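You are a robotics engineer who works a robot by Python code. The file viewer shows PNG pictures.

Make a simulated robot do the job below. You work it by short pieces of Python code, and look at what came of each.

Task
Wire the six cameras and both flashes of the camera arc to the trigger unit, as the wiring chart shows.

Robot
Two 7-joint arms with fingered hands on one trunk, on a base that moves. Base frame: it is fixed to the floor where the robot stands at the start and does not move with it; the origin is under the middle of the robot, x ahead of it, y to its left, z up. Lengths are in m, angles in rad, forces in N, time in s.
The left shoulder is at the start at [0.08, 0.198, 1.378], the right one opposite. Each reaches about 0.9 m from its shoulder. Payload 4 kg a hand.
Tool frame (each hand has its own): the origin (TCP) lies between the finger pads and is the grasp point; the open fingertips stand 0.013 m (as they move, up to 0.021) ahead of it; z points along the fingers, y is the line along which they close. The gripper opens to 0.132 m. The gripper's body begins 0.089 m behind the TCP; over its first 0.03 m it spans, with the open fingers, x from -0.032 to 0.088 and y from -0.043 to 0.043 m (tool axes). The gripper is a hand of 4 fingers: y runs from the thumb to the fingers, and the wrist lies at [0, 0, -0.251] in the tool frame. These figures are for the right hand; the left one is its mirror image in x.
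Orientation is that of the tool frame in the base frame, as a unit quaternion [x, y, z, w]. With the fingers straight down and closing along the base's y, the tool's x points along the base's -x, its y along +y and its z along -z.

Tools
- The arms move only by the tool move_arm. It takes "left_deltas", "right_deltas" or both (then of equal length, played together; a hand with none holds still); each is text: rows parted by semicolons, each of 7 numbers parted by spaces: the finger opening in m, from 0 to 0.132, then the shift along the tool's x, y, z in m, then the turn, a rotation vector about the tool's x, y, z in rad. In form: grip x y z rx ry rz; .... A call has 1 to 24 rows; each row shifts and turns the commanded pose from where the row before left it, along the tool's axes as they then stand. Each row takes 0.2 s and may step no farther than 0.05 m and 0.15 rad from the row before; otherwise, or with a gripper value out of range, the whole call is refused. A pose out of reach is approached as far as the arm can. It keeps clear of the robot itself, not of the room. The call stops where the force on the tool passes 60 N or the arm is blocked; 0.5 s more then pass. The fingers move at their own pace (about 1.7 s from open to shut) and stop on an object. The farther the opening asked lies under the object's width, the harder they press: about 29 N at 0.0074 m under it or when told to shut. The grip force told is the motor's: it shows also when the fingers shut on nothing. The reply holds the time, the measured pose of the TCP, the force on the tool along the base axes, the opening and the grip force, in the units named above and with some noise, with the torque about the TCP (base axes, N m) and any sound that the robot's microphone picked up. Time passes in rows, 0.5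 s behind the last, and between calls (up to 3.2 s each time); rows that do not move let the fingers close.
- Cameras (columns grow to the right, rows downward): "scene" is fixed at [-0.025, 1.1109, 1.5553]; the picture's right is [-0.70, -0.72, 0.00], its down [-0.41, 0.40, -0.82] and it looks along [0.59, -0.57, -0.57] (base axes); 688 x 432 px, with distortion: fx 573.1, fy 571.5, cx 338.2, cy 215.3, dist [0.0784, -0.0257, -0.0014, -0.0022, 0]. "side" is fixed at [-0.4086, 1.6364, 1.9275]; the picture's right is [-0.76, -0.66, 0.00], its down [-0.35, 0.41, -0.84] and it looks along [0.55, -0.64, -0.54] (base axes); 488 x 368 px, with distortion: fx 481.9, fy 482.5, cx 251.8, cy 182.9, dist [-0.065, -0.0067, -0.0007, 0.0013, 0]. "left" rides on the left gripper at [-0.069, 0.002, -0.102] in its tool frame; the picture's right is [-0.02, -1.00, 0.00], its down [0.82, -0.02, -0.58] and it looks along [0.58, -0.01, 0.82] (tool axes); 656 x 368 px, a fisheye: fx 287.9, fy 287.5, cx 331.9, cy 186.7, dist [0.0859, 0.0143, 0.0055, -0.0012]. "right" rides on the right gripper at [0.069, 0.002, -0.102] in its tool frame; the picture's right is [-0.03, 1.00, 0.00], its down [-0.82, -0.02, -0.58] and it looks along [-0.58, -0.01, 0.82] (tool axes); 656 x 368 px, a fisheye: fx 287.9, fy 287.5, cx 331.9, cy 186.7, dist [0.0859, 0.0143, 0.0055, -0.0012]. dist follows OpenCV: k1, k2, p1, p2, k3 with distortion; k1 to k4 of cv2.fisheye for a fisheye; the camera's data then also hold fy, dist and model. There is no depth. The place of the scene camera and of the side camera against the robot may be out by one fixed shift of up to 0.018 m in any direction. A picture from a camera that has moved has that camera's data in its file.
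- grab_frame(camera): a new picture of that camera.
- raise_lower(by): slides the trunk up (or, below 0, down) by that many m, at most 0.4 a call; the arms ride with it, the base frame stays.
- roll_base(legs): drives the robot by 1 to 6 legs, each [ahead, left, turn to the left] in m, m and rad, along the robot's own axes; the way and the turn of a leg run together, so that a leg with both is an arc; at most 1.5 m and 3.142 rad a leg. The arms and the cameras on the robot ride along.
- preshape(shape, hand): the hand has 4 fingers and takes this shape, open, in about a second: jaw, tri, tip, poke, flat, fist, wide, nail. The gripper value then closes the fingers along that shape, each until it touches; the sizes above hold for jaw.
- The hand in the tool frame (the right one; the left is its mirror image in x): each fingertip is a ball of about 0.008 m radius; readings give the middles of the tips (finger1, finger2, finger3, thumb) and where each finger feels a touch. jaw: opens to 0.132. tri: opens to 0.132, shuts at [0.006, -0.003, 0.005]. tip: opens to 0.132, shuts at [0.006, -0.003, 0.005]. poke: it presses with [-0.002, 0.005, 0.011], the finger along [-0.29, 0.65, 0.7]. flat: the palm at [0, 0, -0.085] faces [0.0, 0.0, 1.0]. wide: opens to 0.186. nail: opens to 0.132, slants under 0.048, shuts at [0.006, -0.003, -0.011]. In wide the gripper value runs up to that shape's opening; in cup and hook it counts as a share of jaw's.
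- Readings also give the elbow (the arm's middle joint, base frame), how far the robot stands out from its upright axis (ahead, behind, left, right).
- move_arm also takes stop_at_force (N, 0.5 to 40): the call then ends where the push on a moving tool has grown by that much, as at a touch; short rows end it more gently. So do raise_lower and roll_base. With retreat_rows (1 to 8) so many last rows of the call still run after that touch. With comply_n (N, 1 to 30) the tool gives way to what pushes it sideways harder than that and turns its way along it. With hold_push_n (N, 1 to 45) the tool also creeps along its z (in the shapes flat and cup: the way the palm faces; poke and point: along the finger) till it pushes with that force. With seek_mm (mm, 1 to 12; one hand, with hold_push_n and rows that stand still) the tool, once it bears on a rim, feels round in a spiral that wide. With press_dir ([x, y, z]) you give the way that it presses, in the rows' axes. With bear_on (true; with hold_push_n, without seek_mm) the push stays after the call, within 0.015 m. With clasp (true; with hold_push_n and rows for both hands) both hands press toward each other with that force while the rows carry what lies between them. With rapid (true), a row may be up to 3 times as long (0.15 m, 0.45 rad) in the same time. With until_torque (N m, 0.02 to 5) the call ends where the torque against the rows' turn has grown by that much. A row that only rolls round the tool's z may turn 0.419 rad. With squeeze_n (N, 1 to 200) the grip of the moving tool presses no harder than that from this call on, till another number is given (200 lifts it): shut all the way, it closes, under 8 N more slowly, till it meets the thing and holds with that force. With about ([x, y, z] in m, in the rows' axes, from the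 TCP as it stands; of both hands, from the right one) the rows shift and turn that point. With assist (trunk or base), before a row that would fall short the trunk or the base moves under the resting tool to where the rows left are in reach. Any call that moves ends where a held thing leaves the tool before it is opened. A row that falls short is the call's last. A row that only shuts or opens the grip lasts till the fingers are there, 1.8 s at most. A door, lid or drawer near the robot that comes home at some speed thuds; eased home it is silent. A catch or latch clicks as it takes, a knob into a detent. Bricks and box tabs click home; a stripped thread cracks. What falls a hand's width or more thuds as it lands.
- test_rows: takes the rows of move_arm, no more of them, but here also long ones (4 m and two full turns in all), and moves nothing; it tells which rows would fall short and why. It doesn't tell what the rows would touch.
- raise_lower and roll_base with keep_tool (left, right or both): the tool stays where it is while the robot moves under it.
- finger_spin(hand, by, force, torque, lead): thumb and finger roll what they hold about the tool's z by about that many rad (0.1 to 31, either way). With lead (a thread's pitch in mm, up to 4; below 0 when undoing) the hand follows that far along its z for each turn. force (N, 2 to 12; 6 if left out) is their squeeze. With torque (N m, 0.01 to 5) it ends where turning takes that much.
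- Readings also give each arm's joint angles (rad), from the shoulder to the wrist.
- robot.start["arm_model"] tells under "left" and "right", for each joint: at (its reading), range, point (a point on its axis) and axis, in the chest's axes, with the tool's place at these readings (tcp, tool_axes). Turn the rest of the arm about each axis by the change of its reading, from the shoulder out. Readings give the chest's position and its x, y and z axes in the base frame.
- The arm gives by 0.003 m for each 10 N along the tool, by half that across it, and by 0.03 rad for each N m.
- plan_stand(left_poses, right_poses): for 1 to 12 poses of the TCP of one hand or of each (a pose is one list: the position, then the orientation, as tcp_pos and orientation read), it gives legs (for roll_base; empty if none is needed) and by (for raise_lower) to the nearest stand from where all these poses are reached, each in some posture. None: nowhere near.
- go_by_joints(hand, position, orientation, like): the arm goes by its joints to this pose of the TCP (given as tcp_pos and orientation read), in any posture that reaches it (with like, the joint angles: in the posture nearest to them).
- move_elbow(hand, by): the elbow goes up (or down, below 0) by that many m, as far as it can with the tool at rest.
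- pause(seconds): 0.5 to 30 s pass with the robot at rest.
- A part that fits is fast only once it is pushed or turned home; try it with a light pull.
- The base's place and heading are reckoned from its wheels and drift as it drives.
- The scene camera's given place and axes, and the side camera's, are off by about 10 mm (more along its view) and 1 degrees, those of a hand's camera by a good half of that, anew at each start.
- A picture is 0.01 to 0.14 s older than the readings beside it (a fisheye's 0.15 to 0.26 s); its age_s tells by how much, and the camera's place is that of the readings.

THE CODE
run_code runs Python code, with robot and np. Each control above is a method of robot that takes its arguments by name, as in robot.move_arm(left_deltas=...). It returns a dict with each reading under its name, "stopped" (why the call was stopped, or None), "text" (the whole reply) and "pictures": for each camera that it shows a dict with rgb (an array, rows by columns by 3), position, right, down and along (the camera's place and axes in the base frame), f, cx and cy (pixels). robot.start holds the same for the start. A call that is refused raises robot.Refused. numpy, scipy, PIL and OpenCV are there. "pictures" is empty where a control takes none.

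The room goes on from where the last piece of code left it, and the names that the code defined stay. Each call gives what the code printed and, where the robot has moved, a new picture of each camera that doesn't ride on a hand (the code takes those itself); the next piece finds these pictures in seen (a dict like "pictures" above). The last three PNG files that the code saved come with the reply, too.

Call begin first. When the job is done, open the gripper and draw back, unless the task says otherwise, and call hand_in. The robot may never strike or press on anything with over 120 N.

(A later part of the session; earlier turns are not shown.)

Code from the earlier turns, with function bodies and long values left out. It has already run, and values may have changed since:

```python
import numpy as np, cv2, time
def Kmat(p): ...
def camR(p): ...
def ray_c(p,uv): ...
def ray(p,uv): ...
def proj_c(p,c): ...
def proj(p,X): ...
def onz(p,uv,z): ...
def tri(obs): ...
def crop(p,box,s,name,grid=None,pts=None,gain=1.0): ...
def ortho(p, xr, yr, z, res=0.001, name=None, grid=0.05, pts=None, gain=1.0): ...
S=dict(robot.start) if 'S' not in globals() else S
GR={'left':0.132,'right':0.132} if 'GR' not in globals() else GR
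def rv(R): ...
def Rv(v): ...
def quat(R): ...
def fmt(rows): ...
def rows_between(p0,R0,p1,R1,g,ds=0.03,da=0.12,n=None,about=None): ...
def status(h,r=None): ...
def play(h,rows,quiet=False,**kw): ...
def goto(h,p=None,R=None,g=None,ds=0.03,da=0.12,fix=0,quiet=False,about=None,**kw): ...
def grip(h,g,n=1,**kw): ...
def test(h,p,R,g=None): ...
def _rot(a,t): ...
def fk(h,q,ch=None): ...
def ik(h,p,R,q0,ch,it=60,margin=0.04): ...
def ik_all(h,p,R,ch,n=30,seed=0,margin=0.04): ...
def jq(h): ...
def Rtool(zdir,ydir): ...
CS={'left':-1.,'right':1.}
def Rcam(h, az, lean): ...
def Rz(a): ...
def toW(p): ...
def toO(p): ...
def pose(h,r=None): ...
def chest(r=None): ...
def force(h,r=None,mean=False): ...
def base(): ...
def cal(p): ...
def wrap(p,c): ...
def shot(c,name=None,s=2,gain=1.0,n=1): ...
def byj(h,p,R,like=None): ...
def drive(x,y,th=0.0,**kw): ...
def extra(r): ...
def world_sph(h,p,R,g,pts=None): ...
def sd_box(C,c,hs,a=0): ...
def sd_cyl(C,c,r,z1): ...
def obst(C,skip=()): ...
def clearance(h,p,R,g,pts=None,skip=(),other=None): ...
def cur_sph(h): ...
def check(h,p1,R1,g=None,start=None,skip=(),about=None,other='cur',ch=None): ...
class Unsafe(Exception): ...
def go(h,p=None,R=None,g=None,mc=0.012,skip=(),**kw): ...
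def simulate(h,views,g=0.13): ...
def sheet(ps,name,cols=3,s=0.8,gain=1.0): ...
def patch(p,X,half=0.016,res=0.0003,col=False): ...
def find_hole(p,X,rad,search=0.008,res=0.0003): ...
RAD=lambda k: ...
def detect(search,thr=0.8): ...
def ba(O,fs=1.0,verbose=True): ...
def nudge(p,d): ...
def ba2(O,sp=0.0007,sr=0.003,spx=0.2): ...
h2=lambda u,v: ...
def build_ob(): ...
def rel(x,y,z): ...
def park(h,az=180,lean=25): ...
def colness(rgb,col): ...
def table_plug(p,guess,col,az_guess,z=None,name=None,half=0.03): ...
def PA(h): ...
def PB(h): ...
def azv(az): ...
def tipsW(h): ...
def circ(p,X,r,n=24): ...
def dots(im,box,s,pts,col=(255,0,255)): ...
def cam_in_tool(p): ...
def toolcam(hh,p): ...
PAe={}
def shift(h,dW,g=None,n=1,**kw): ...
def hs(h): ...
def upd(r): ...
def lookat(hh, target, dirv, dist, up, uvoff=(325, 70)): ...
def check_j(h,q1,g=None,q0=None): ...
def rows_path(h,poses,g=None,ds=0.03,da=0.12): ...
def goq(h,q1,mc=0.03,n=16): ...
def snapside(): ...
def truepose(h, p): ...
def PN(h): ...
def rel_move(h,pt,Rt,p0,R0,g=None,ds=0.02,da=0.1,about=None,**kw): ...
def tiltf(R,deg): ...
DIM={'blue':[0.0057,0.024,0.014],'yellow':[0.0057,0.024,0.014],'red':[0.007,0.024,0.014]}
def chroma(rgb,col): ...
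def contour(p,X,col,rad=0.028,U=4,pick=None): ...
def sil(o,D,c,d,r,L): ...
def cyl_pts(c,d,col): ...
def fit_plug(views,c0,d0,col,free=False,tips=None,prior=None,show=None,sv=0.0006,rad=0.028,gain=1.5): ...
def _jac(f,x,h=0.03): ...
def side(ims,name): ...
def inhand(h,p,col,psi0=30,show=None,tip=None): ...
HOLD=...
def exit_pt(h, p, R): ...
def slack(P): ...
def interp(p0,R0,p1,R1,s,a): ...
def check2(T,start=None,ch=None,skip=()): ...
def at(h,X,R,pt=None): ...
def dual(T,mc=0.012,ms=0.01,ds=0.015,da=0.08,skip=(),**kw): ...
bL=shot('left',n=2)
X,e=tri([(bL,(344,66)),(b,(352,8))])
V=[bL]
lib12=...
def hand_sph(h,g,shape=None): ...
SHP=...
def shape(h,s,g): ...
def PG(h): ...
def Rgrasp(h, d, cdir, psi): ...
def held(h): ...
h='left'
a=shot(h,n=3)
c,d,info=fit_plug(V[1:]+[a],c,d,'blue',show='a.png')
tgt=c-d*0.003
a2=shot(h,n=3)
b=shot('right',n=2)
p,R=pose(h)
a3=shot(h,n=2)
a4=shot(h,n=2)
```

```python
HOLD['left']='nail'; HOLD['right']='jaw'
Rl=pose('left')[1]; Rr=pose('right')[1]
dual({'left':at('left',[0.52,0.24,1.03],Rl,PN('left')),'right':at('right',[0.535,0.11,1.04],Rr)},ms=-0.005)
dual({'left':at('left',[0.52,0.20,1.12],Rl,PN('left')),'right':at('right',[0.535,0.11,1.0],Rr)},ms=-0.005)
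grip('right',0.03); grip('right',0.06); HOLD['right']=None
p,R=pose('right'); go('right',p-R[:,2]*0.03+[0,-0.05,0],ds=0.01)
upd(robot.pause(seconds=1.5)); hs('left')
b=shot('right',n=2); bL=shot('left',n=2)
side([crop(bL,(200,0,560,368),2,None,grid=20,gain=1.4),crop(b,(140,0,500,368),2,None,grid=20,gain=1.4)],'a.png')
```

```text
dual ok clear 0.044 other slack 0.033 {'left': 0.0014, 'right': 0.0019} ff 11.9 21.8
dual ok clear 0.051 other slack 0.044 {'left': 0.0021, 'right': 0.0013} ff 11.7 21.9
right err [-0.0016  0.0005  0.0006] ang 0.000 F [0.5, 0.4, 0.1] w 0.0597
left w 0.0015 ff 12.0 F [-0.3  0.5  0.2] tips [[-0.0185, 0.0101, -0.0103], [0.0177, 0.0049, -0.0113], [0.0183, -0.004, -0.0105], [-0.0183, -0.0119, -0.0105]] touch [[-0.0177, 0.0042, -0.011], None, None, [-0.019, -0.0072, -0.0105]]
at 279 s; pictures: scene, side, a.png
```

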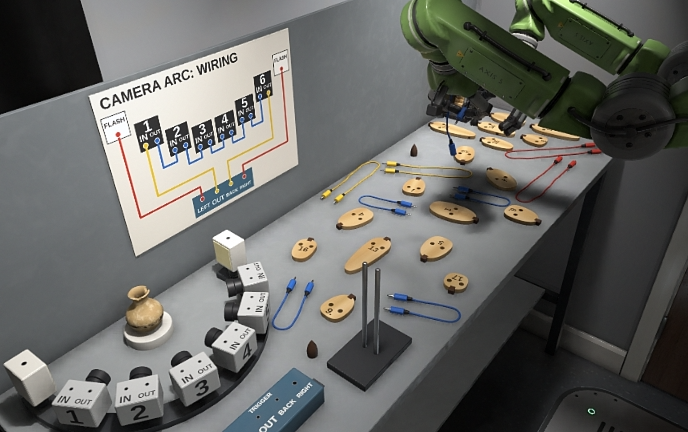

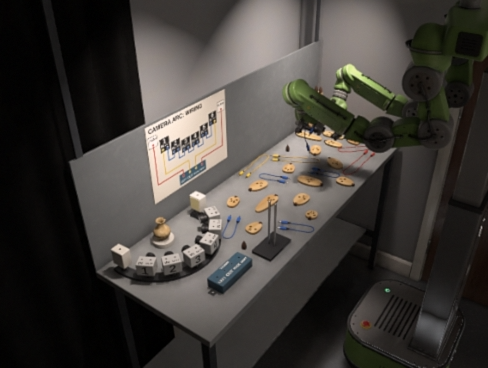

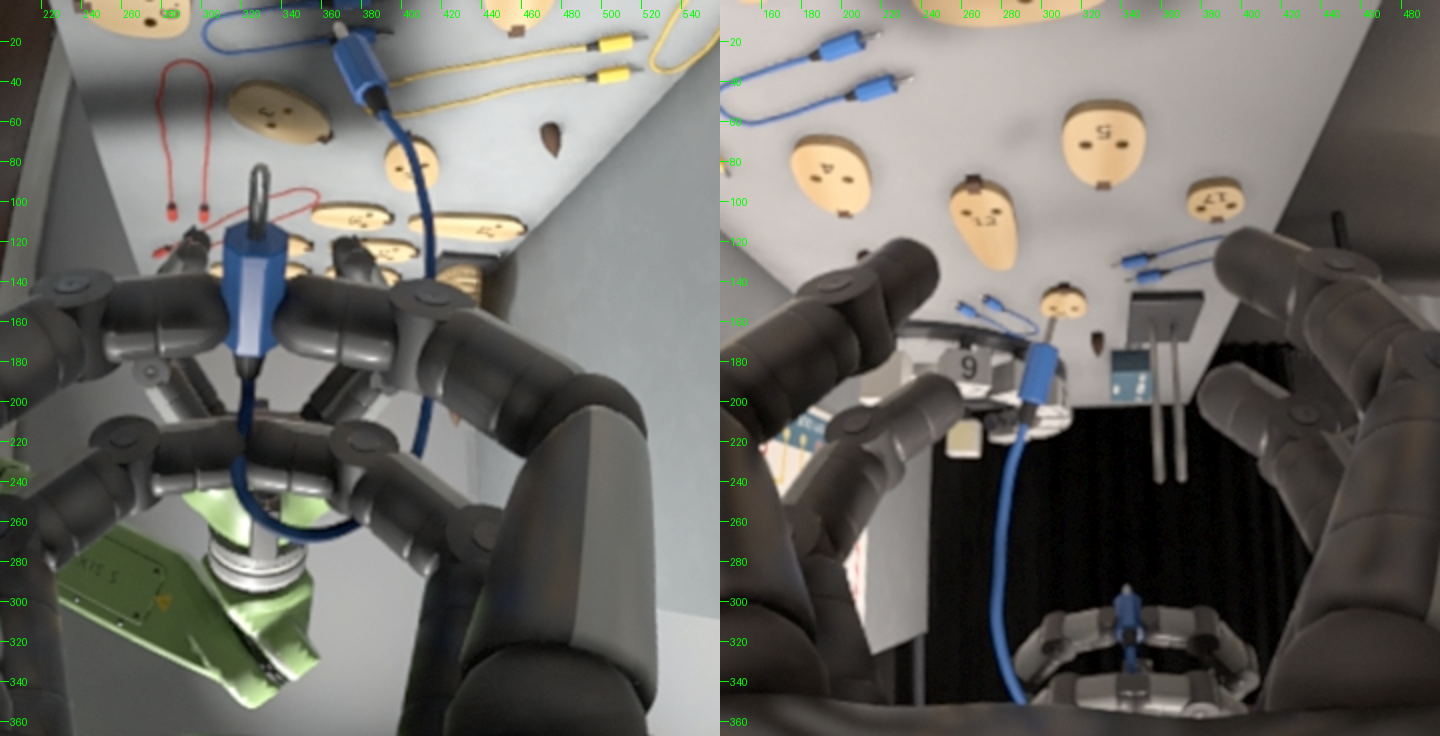

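```python
X,e=tri([(bL,(380,32)),(b,(299,186))]); print(X,e)
h='right'; shape(h,'nail',0.03)
V=[bL]
for azc in (-50,-130,-90):
    try:
        go(h,*at(h,X+azv(azc)*0.07+[0,0,-0.01],Rcam(h,azc,40),PN(h)),quiet=True); upd(robot.pause(seconds=0.5)); V.append(shot(h,n=3))
    except Unsafe as ex: print(ex)
c,d,info=fit_plug(V,X,[0,0,-1],'blue',show='a.png'); print(c,d,info,jq(h))
for azc in (-60,-90,-120):
    for psi in (25,35):
        R=Rgrasp(h,d,azv(azc),psi); print(azc,psi,R[:,2].round(2),check(h,*at(h,c-d*0.004,R,PN(h)))[:3])
crop(V[-1],(140,0,500,368),3,'b.png',grid=20,gain=1.5)
```

```text
[0.5572 0.1598 1.0103] [1.38, 1.11]
[0.558  0.1577 1.0114] [-0.2612 -0.0724 -0.9626] {'r': np.float64(0.00594), 'L': np.float64(0.02356), 'med': [0.41, 0.17, 0.29, 0.3], 'off': [[-0.1, -0.4, 0.2], [0.2, 0.4, 0.3], [0.1, 0.2, -0.0], [0.7, 0.2, -0.1]]} [-0.194 -0.038  0.71   1.182  1.368 -2.035 -2.128]
-60 25 [-0.44  0.3  -0.84] (np.float64(0.012844912595546822), 'other', np.float64(9.884335389467251e-05))
-60 35 [-0.49  0.44 -0.75] (np.float64(0.029712868728259595), 'other', np.float64(0.00015334154308671534))
-90 25 [-0.24  0.36 -0.9 ] (np.float64(-9.957356994492149e-05), 'other', np.float64(5.4494135571591155e-05))
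-90 35 [-0.22  0.51 -0.83] (np.float64(0.01666704541720316), 'other', np.float64(3.6934541997618636e-05))
-120 25 [-0.04  0.3  -0.95] (np.float64(-0.014824121429591998), 'other', np.float64(1.5792060687729995e-05))
-120 35 [ 0.05  0.44 -0.9 ] (np.float64(0.0008430278887121417), 'other', np.float64(9.35991518028743e-06))
at 291 s; pictures: scene, side, a.png, b.png
```

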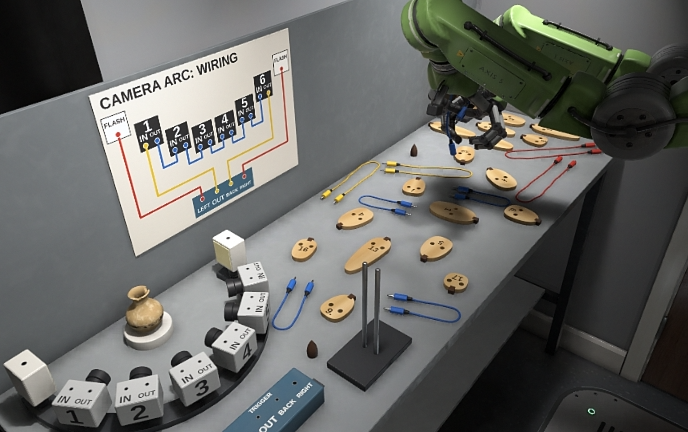

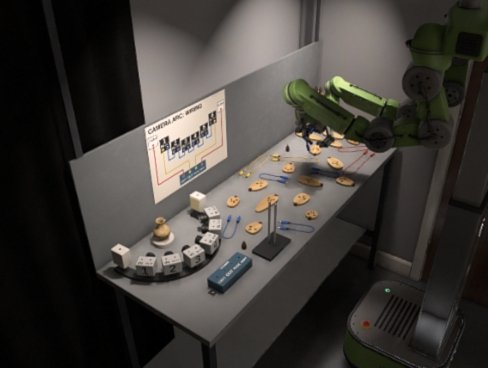

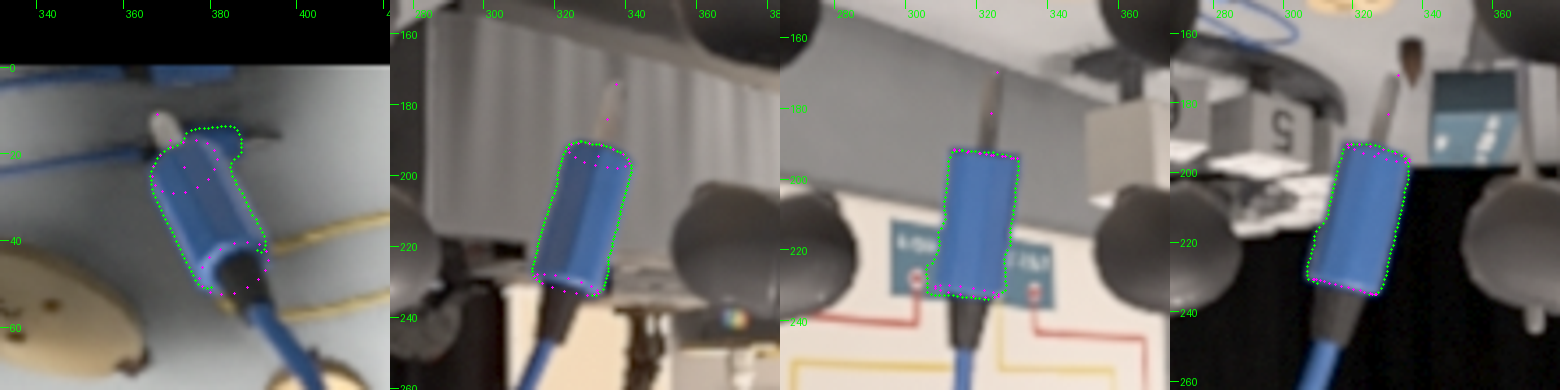

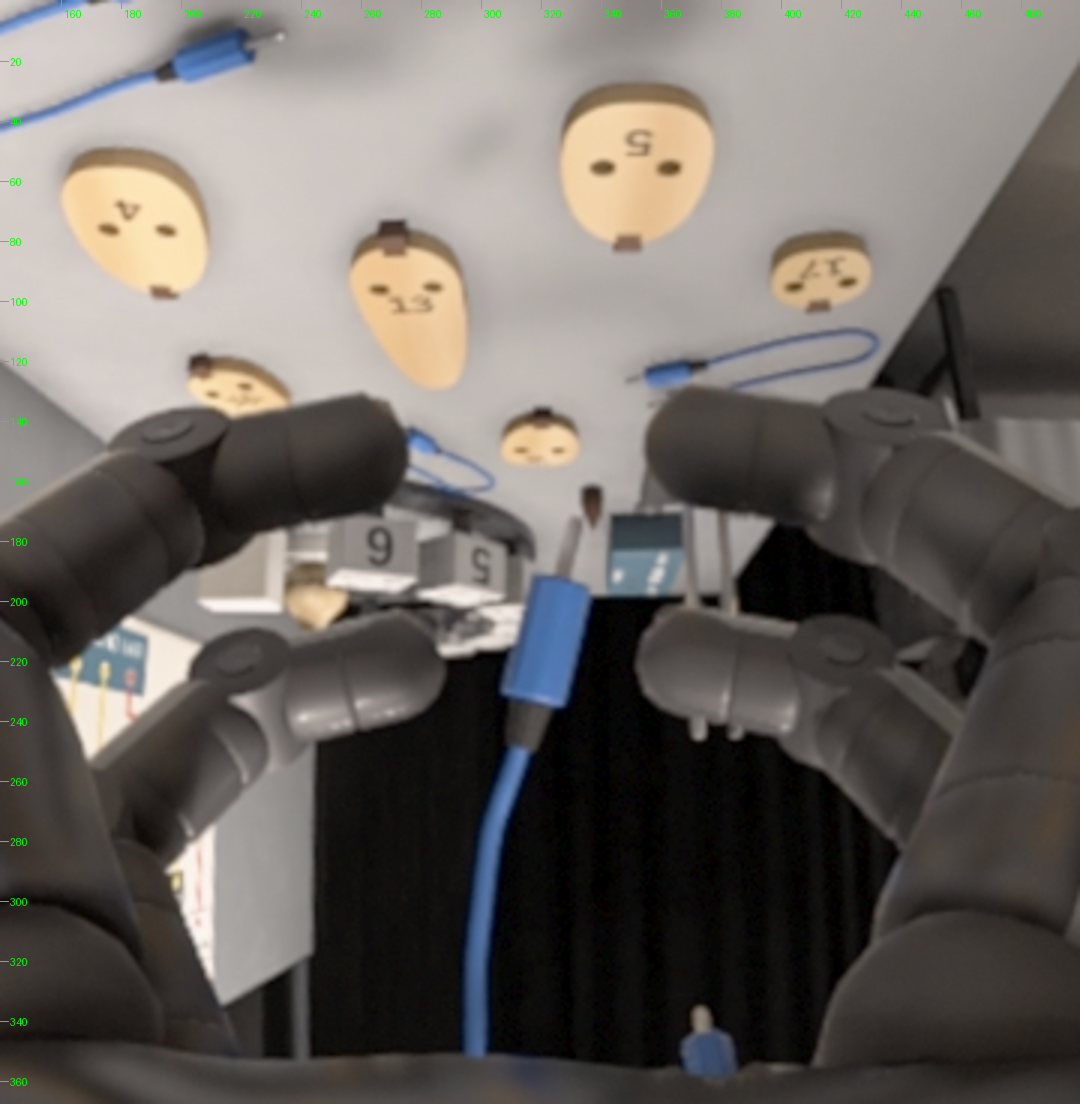

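```python
c,d,info=fit_plug(V,c,d,'blue',free=True); print(c,d,info)
DIM['blue']=[0.006,0.024,0.014]; DIM['yellow']=[0.006,0.024,0.014]
R=Rgrasp(h,d,azv(-65),35); tgt=c-d*0.004; n_=np.cross(R[:,1],d)*CS[h]; print(n_)
rel_move(h,*at(h,tgt+n_*0.05,R,PN(h)),*truepose(h,V[-1]),ds=0.01)
upd(robot.pause(seconds=0.5)); b=shot(h,n=3)
c,d,info=fit_plug(V+[b],c,d,'blue'); print(c,d,info); tgt=c-d*0.004
rel_move(h,*at(h,tgt,R,PN(h)),*truepose(h,b),ds=0.005)
upd(robot.pause(seconds=1)); b3=shot(h,n=3); bL=shot('left',n=3)
def inhand(h,p,col,psi0=30,show=None,tip=None,useocc=True):
    q=toolcam(h,p); s=np.radians(psi0); d0=np.array([CS[h]*np.sin(s),0,np.cos(s)])
    occ=[[(np.array(t)+PAe[h]-PA(h),0.0075) for t in np.array(S[h+'_fingertips'])[[0,3]]]] if useocc else None
    c,d,info=fit_plug([q],PG(h)+d0*0.005,d0,col,show=show,sv=1e-5,tips=[tip],occ=occ)
    v=PG(h)-c; s_=v@d; off=v-s_*d; n=np.cross([0,1,0],d)*CS[h]
    print(h,'in hand: psi %.1f side %.1f pinch from centre %.4f, axis off toward camera %.4f, y %.4f'%(np.degrees(np.arctan2(CS[h]*d[0],d[2])),np.degrees(np.arcsin(d[1])),s_,-off@n,-off[1]),info)
    return c,d
inhand(h,b3,'blue')
side([crop(b3,(240,50,410,290),3.5,None,grid=20,gain=1.6),crop(bL,(300,0,470,140),5,None,grid=20,gain=1.6)],'a.png')
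```

```text
[0.5581 0.158  1.0115] [-0.2624 -0.0801 -0.9616] {'r': np.float64(0.00605), 'L': np.float64(0.02397), 'med': [0.27, 0.16, 0.34, 0.21], 'off': [[-0.1, -0.2, 0.1], [0.5, 0.3, 0.2], [-0.1, 0.2, 0.2], [0.8, 0.0, -0.1]]}
[ 0.4129 -0.91   -0.0369]
[0.5579 0.1583 1.0115] [-0.2599 -0.0801 -0.9623] {'r': np.float64(0.00598), 'L': np.float64(0.02398), 'med': [0.4, 0.15, 0.26, 0.27, 0.25], 'off': [[-0.1, -0.2, 0.1], [0.4, 0.5, 0.3], [-0.3, 0.5, 0.2], [0.6, 0.1, -0.0], [0.8, -0.3, -0.2]]}
right in hand: psi 27.6 side -0.3 pinch from centre -0.0070, axis off toward camera -0.0024, y 0.0004 {'r': np.float64(0.00605), 'L': np.float64(0.02399), 'med': [0.19], 'off': [[0.0, 0.0, 0.0]]}
at 297 s; pictures: scene, side, a.png
```

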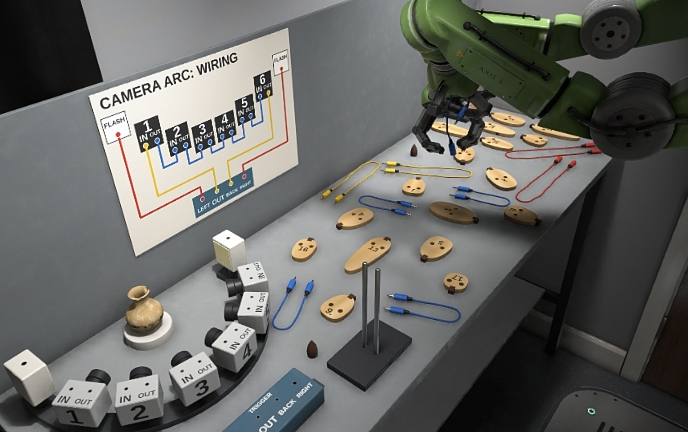

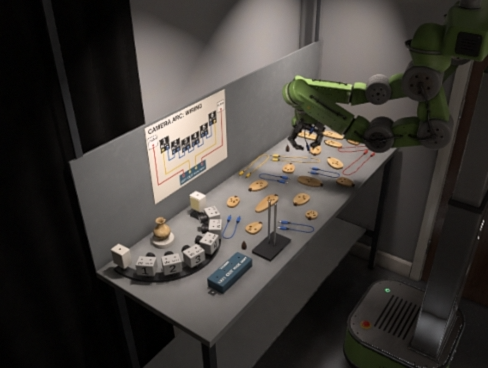

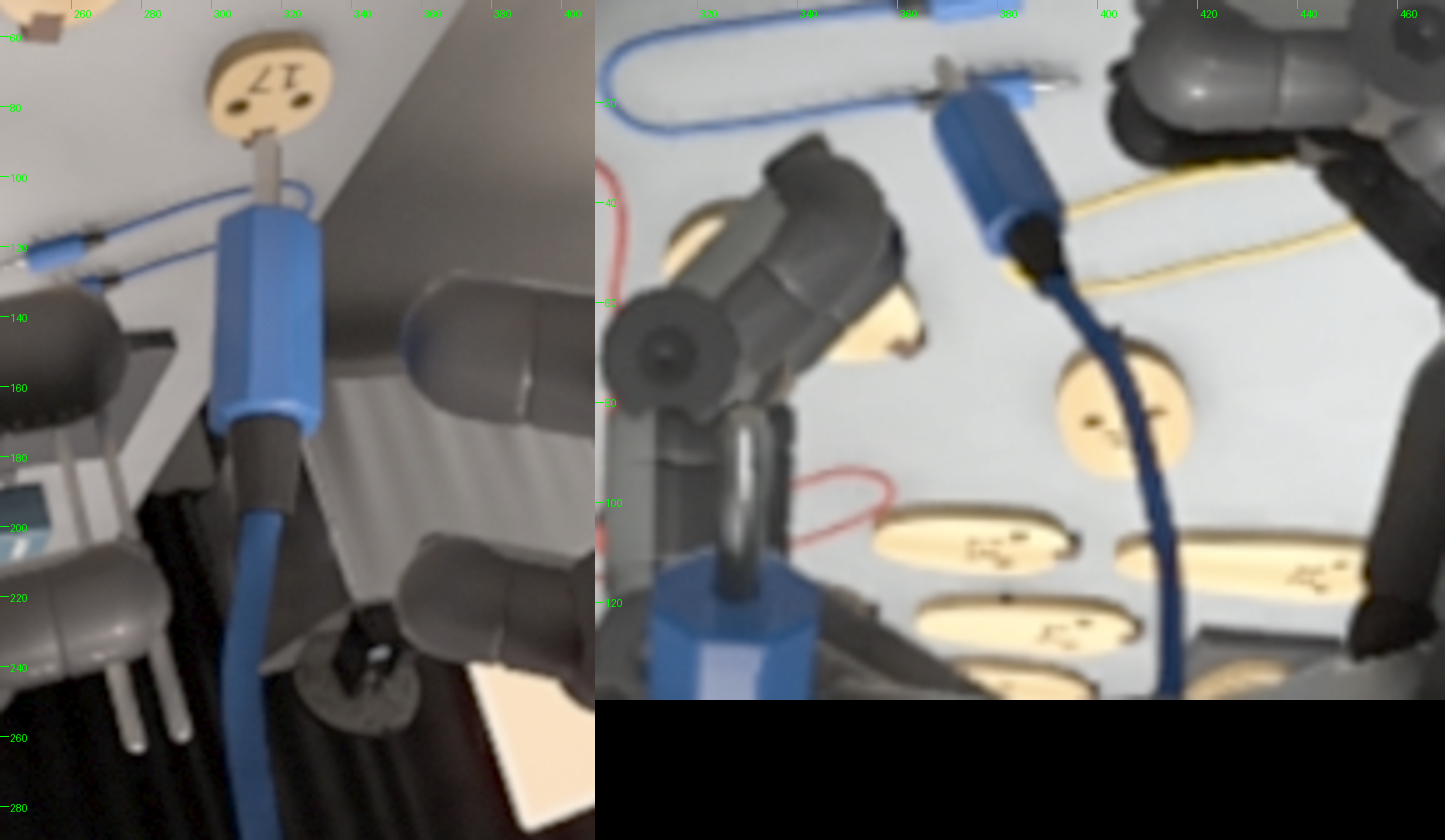

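```python
c,d,info=fit_plug(V+[b,b3],c,d,'blue'); print(c,d,info); tgt=c-d*0.004
p0,R0=truepose(h,b3); dv=tgt-(p0+np.array(info['off'][-1])*0.001+R0@PN(h)); print(dv, dv@n_)
if np.linalg.norm(dv)>0.0006: shift(h,dv)
grip(h,0.0,n=1,squeeze_n=5); grip(h,0.0,n=3); hs(h); b4=shot(h,n=2)
grip(h,0.0,n=4,squeeze_n=12); hs(h); b5=shot(h,n=2); print(held(h))
upd(robot.pause(seconds=10)); hs(h); b6=shot(h,n=2)
inhand(h,b6,'blue')
side([crop(q,(250,60,390,260),3.7,None,grid=20,gain=1.6) for q in (b4,b5,b6)],'a.png')
```

```text
[0.5579 0.158  1.0114] [-0.2683 -0.0696 -0.9608] {'r': np.float64(0.00596), 'L': np.float64(0.02399), 'med': [0.39, 0.16, 0.25, 0.3, 0.3, 0.14], 'off': [[-0.2, -0.3, 0.1], [0.3, 0.3, 0.2], [-0.2, 0.3, 0.0], [0.5, 0.1, -0.2], [0.7, -0.4, -0.3], [0.6, 0.5, 0.6]]}
[-0.0012  0.0011 -0.0006] -0.0014415560145978913
right w 0.0042 ff 4.9 F [-0.3 -0.1 -0.7] tips [[0.0179, 0.0097, -0.0114], [-0.019, 0.0062, -0.012], [-0.0178, -0.0063, -0.0124], [0.0182, -0.0131, -0.0098]] touch [[0.0191, 0.0053, -0.0111], None, None, [0.019, -0.0068, -0.0108]]
right w 0.0022 ff 12.0 F [1.1 0.4 0. ] tips [[0.0179, 0.0097, -0.0114], [-0.019, 0.0062, -0.012], [-0.0173, -0.0058, -0.0107], [0.0174, -0.0119, -0.0114]] touch [[0.0191, 0.0045, -0.0097], None, None, [0.0179, -0.0068, -0.0107]]
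True
right w 0.0022 ff 12.6 F [ 0.9  0.5 -0.1] tips [[0.0179, 0.0097, -0.0114], [-0.019, 0.0062, -0.012], [-0.0173, -0.0058, -0.0107], [0.0174, -0.0119, -0.0114]] touch [[0.02, 0.004, -0.0095], None, None, [0.0189, -0.0066, -0.0111]]
right in hand: psi 27.5 side -1.4 pinch from centre -0.0045, axis off toward camera -0.0005, y -0.0013 {'r': np.float64(0.00595), 'L': np.float64(0.02401), 'med': [0.2], 'off': [[0.0, 0.0, 0.0]]}
at 311 s; pictures: scene, side, a.png
```

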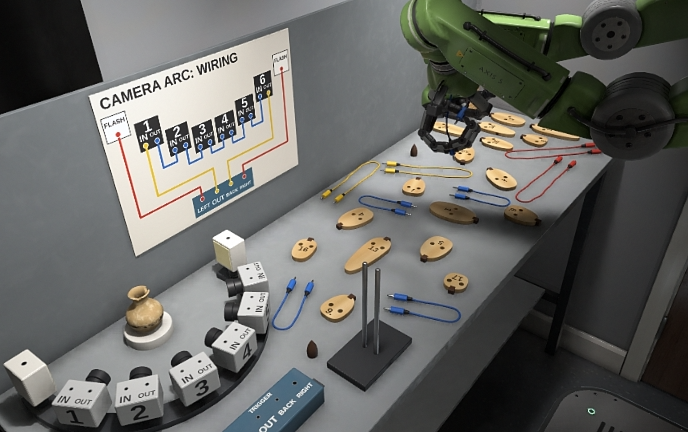

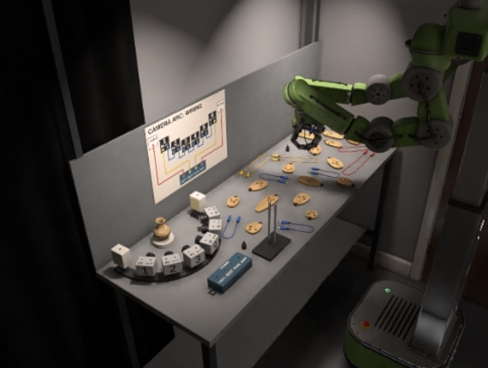

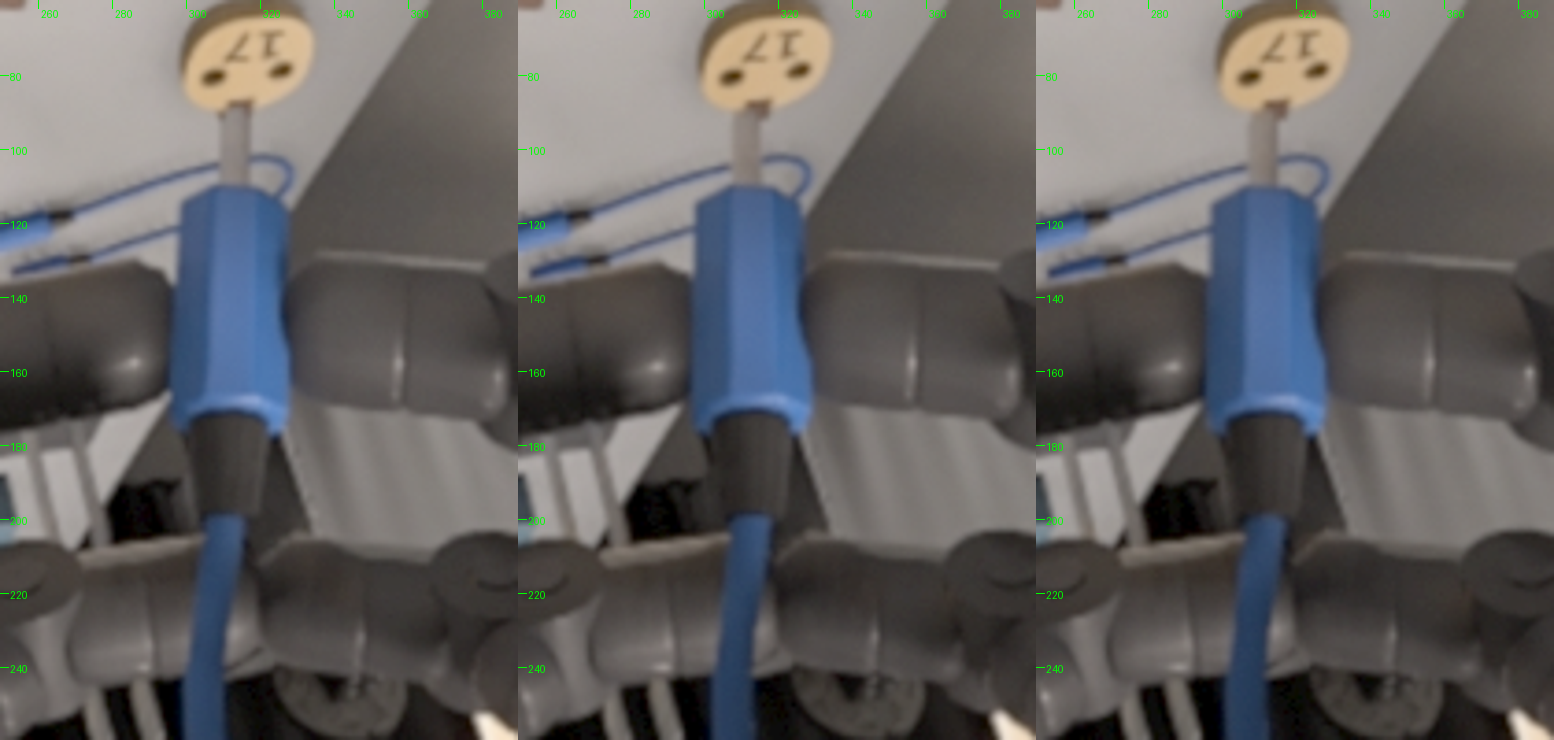

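```python
def touchavg(n=12):
    T={'left':[],'right':[]}
    for i in range(n):
        upd(robot.pause(seconds=0.5))
        for hh in T:
            t=S.get(hh+'_touch')
            if t and t[0] and t[3]: T[hh].append([t[0],t[3]])
    out={}
    for hh in T:
        if T[hh]:
            m=np.mean(T[hh],0); out[hh]=m; print(hh,'touch',m.round(4).tolist(),'offset cam-side %.4f z %.4f'%(CS[hh]*m[:,0].mean()-0.018,m[:,2].mean()+0.0108))
    return out
touchavg()
HOLD['right']='nail2'
def exit_pt(h,p,R):
    if HOLD[h]=='jaw': return p+R@(PB(h)+[0,0,-0.006]),0.035
    if HOLD[h]=='nail2': return p+R@(PB(h)+[0,0,-0.024]),0.03
    if HOLD[h]=='nail': return p+R@(PN(h)+[-CS[h]*0.02,0,0]),0.003
    return None,0
# right: plug pointing to the left, level; left camera looks at it end-on
Rr=Rcam('right',-90,110); print(check2({'right':at('right',[0.53,0.10,1.08],Rr,PN('right'))})[:4])
for lean in (60,75,90,110):
    Rr=Rcam('right',-90,lean); dW=Rr@np.array([np.sin(0.55),0,np.cos(0.55)]); A=np.array([0.53,0.10,1.08])
    for up in ([0,0,-1],[0,0,1]):
        pl,Rl=lookat('left',A,-dW,0.2,up,uvoff=(325,40))
        print(lean,up,pl,Rl[:,2].round(2),check2({'right':at('right',A,Rr,PN('right')),'left':(pl,Rl)})[:4])
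```

```text
left touch [[-0.0181, 0.0048, -0.0109], [-0.0191, -0.0068, -0.011]] offset cam-side 0.0006 z -0.0002
right touch [[0.0202, 0.004, -0.0099], [0.0191, -0.0069, -0.011]] offset cam-side 0.0016 z 0.0004
(np.float64(0.0354), 'other', np.float64(0.0), np.float64(0.0599))
60 [0, 0, -1] [0.5294 0.1931 1.0319] [ 0.02 -0.58  0.81] (np.float64(-0.0429), 'table', np.float64(0.1499), np.float64(0.0391))
60 [0, 0, 1] [0.5306 0.0894 0.9755] [-0.02 -0.37  0.93] (np.float64(-0.0683), 'table', np.float64(1.0345), np.float64(0.0154))
75 [0, 0, -1] [0.5294 0.2024 1.0576] [ 0.02 -0.77  0.64] (np.float64(0.0275), 'table', np.float64(0.0881), np.float64(0.0391))
75 [0, 0, 1] [0.5306 0.1169 0.9763] [-0.02 -0.6   0.8 ] (np.float64(-0.0695), 'table', np.float64(0.726), np.float64(0.0154))
90 [0, 0, -1] [0.5294 0.2048 1.0849] [ 0.02 -0.91  0.42] (np.float64(0.0357), 'other', np.float64(0.0369), np.float64(0.039))
90 [0, 0, 1] [0.5306 0.1431 0.9843] [-0.02 -0.78  0.62] (np.float64(-0.0422), 'table', np.float64(0.274), np.float64(0.0155))
110 [0, 0, -1] [0.5294 0.1968 1.1205] [ 0.02 -1.    0.08] (np.float64(0.0374), 'other', np.float64(0.0), np.float64(0.039))
110 [0, 0, 1] [0.5306 0.1732 1.0048] [-0.02 -0.95  0.32] (np.float64(0.0035), 'other', np.float64(0.0812), np.float64(0.0155))
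at 317 s; pictures: scene, side
```

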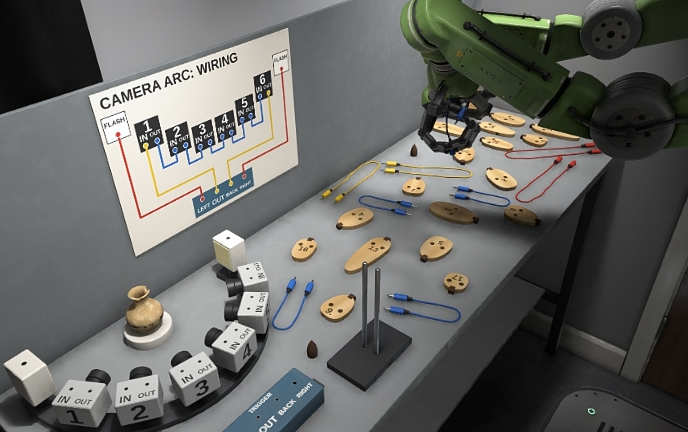

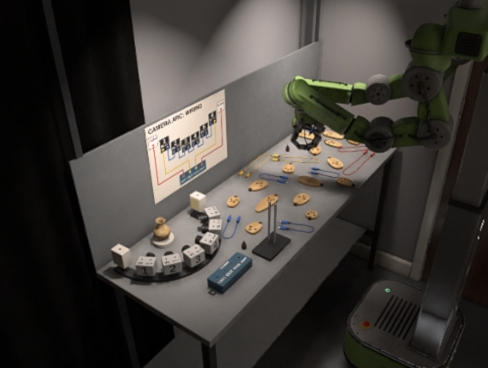

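```python
Rr=Rcam('right',-90,110); dW=Rr@np.array([np.sin(0.55),0,np.cos(0.55)]); A=np.array([0.53,0.10,1.08])
pl,Rl=lookat('left',A,-dW,0.19,[0,0,-1],uvoff=(325,45))
dual({'right':at('right',A,Rr,PN('right')),'left':(pl,Rl)})
upd(robot.pause(seconds=0.5)); bL=shot('left',n=4); b=shot('right',n=4); hs('right')
p0,R0=truepose('right',b); uv=proj(bL,p0+R0@PN('right')); bx=(int(uv[0])-70,max(0,int(uv[1])-45),int(uv[0])+70,int(uv[1])+75)
im=crop(bL,bx,8,None,grid=10,gain=1.8)
for t in np.array(S['right_fingertips']): dots(im,bx,8,circ(bL,p0+R0@(t+PAe['right']-PA('right')),0.008))
im.save('a.png')
crop(b,(200,0,460,280),3,'b.png',grid=20,gain=1.7)
```

```text
dual ok clear 0.037 other slack 0.050 {'right': 0.0026, 'left': 0.0013} ff 12.1 11.9
right w 0.0023 ff 12.0 F [0.3 3.7 0.1] tips [[0.0172, 0.0091, -0.0116], [-0.019, 0.0062, -0.012], [-0.0173, -0.0058, -0.0107], [0.0174, -0.0119, -0.0114]] touch [[0.0192, 0.0035, -0.0118], None, None, [0.0192, -0.0067, -0.0124]]
at 323 s; pictures: scene, side, a.png, b.png
```

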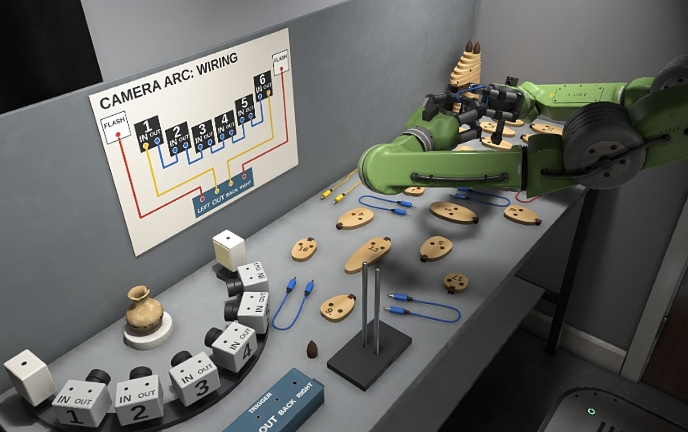

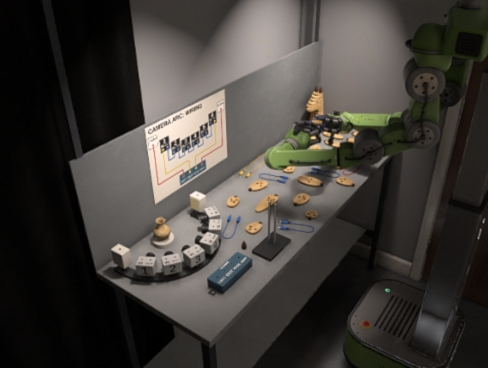

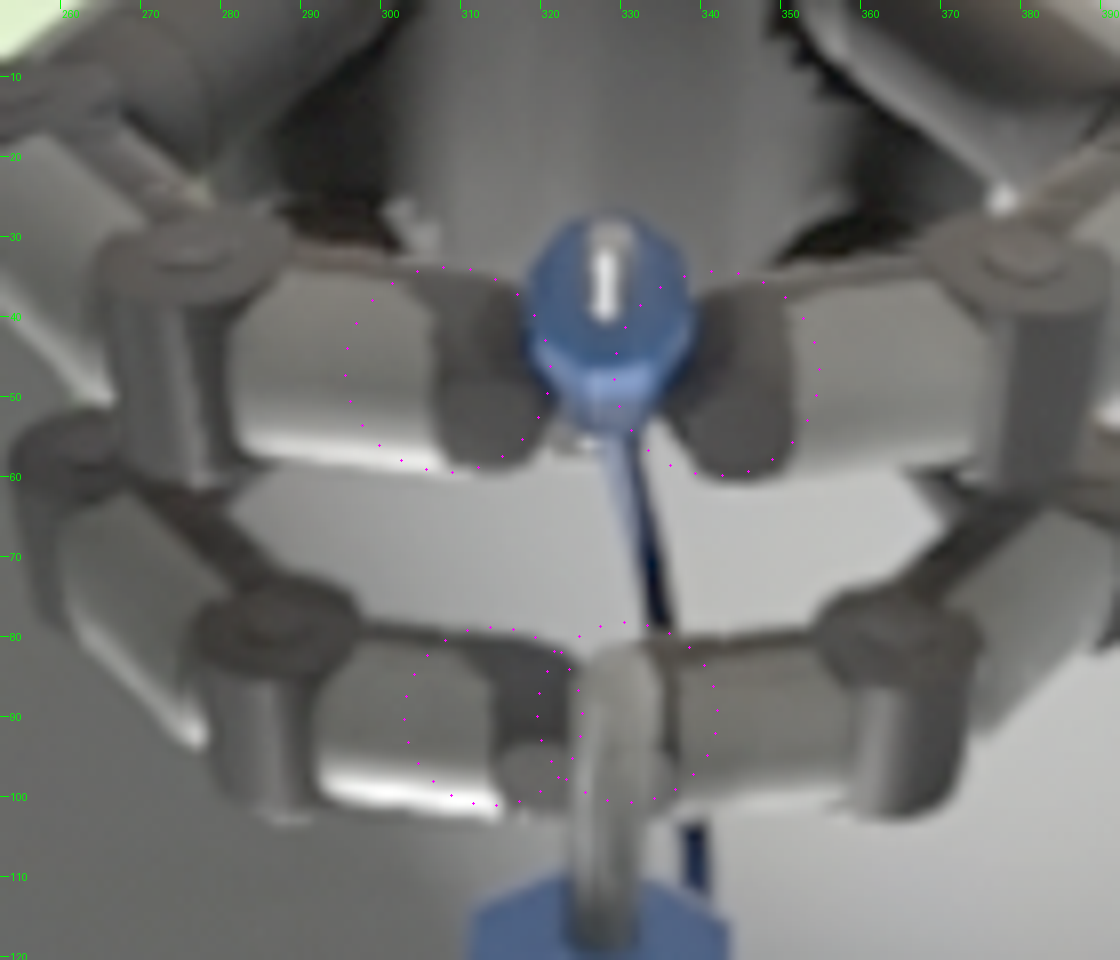

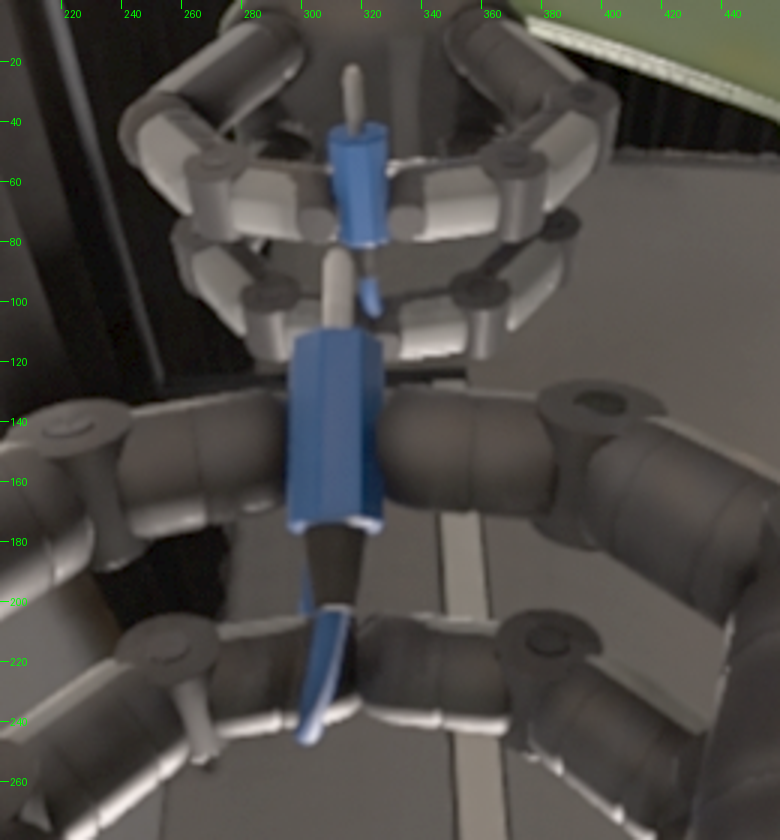

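```python
shift('right',[0,0.025,0],n=3); hs('right'); hs('left')
for hh in ('left','right'): print(hh,exit_pt(hh,*pose(hh)),pose(hh)[0]+pose(hh)[1]@(PB(hh)+[0,0,-0.016]))
T={'right':at('right',[0.53,0.115,1.04],Rcam('right',-90,42),PN('right')),'left':at('left',[0.53,0.215,1.06],Rcam('left',90,42),PN('left'))}
print(check2(T)[:4])
dual(T); hs('right'); hs('left')
upd(robot.pause(seconds=0.5)); bL=shot('left',n=3); b=shot('right',n=3)
inhand('right',b,'blue')
side([crop(bL,(200,0,460,368),2.6,None,grid=20,gain=1.5),crop(b,(200,0,460,368),2.6,None,grid=20,gain=1.5)],'a.png')
```

```text
right w 0.0021 ff 5.4 F [-0.1  0.6 -0.3] tips [[0.0178, 0.0099, -0.0108], [-0.0175, 0.0062, -0.0103], [-0.0173, -0.0058, -0.0107], [0.0181, -0.0113, -0.0101]] touch [[0.0186, 0.0038, -0.0111], None, None, [0.0202, -0.007, -0.0121]]
left w 0.0015 ff 11.8 F [-0.1  0.1  0. ] tips [[-0.0185, 0.0101, -0.0103], [0.0177, 0.0049, -0.0113], [0.0183, -0.004, -0.0105], [-0.0183, -0.0119, -0.0105]] touch [[-0.0182, 0.0046, -0.0105], None, None, [-0.019, -0.0069, -0.0104]]
left (array([0.5299, 0.1962, 1.1212]), 0.003) [0.5292 0.1975 1.1377]
right (array([0.5314, 0.1052, 1.1117]), 0.03) [0.5314 0.1127 1.1145]
(np.float64(0.0326), 'other', np.float64(0.0), np.float64(0.0763))
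dual ok clear 0.033 other slack 0.076 {'right': 0.0013, 'left': 0.002} ff 12.1 5.4
right w 0.0018 ff 5.4 F [ 0.7  0.7 -0.4] tips [[0.0186, 0.0101, -0.0098], [-0.0175, 0.0062, -0.0103], [-0.0173, -0.0058, -0.0107], [0.0181, -0.0113, -0.0101]] touch [[0.0186, 0.0043, -0.0111], None, None, [0.0195, -0.0072, -0.0117]]
left w 0.0014 ff 12.1 F [ 0.9  0.1 -0.2] tips [[-0.0185, 0.0101, -0.0103], [0.0179, 0.0045, -0.0116], [0.0183, -0.004, -0.0105], [-0.0183, -0.0119, -0.0105]] touch [[-0.0179, 0.005, -0.0101], None, None, [-0.0192, -0.007, -0.0111]]
right in hand: psi 27.5 side -1.0 pinch from centre -0.0064, axis off toward camera -0.0011, y -0.0011 {'r': np.float64(0.00593), 'L': np.float64(0.02401), 'med': [0.16], 'off': [[0.0, 0.0, 0.0]]}
at 329 s; pictures: scene, side, a.png
```

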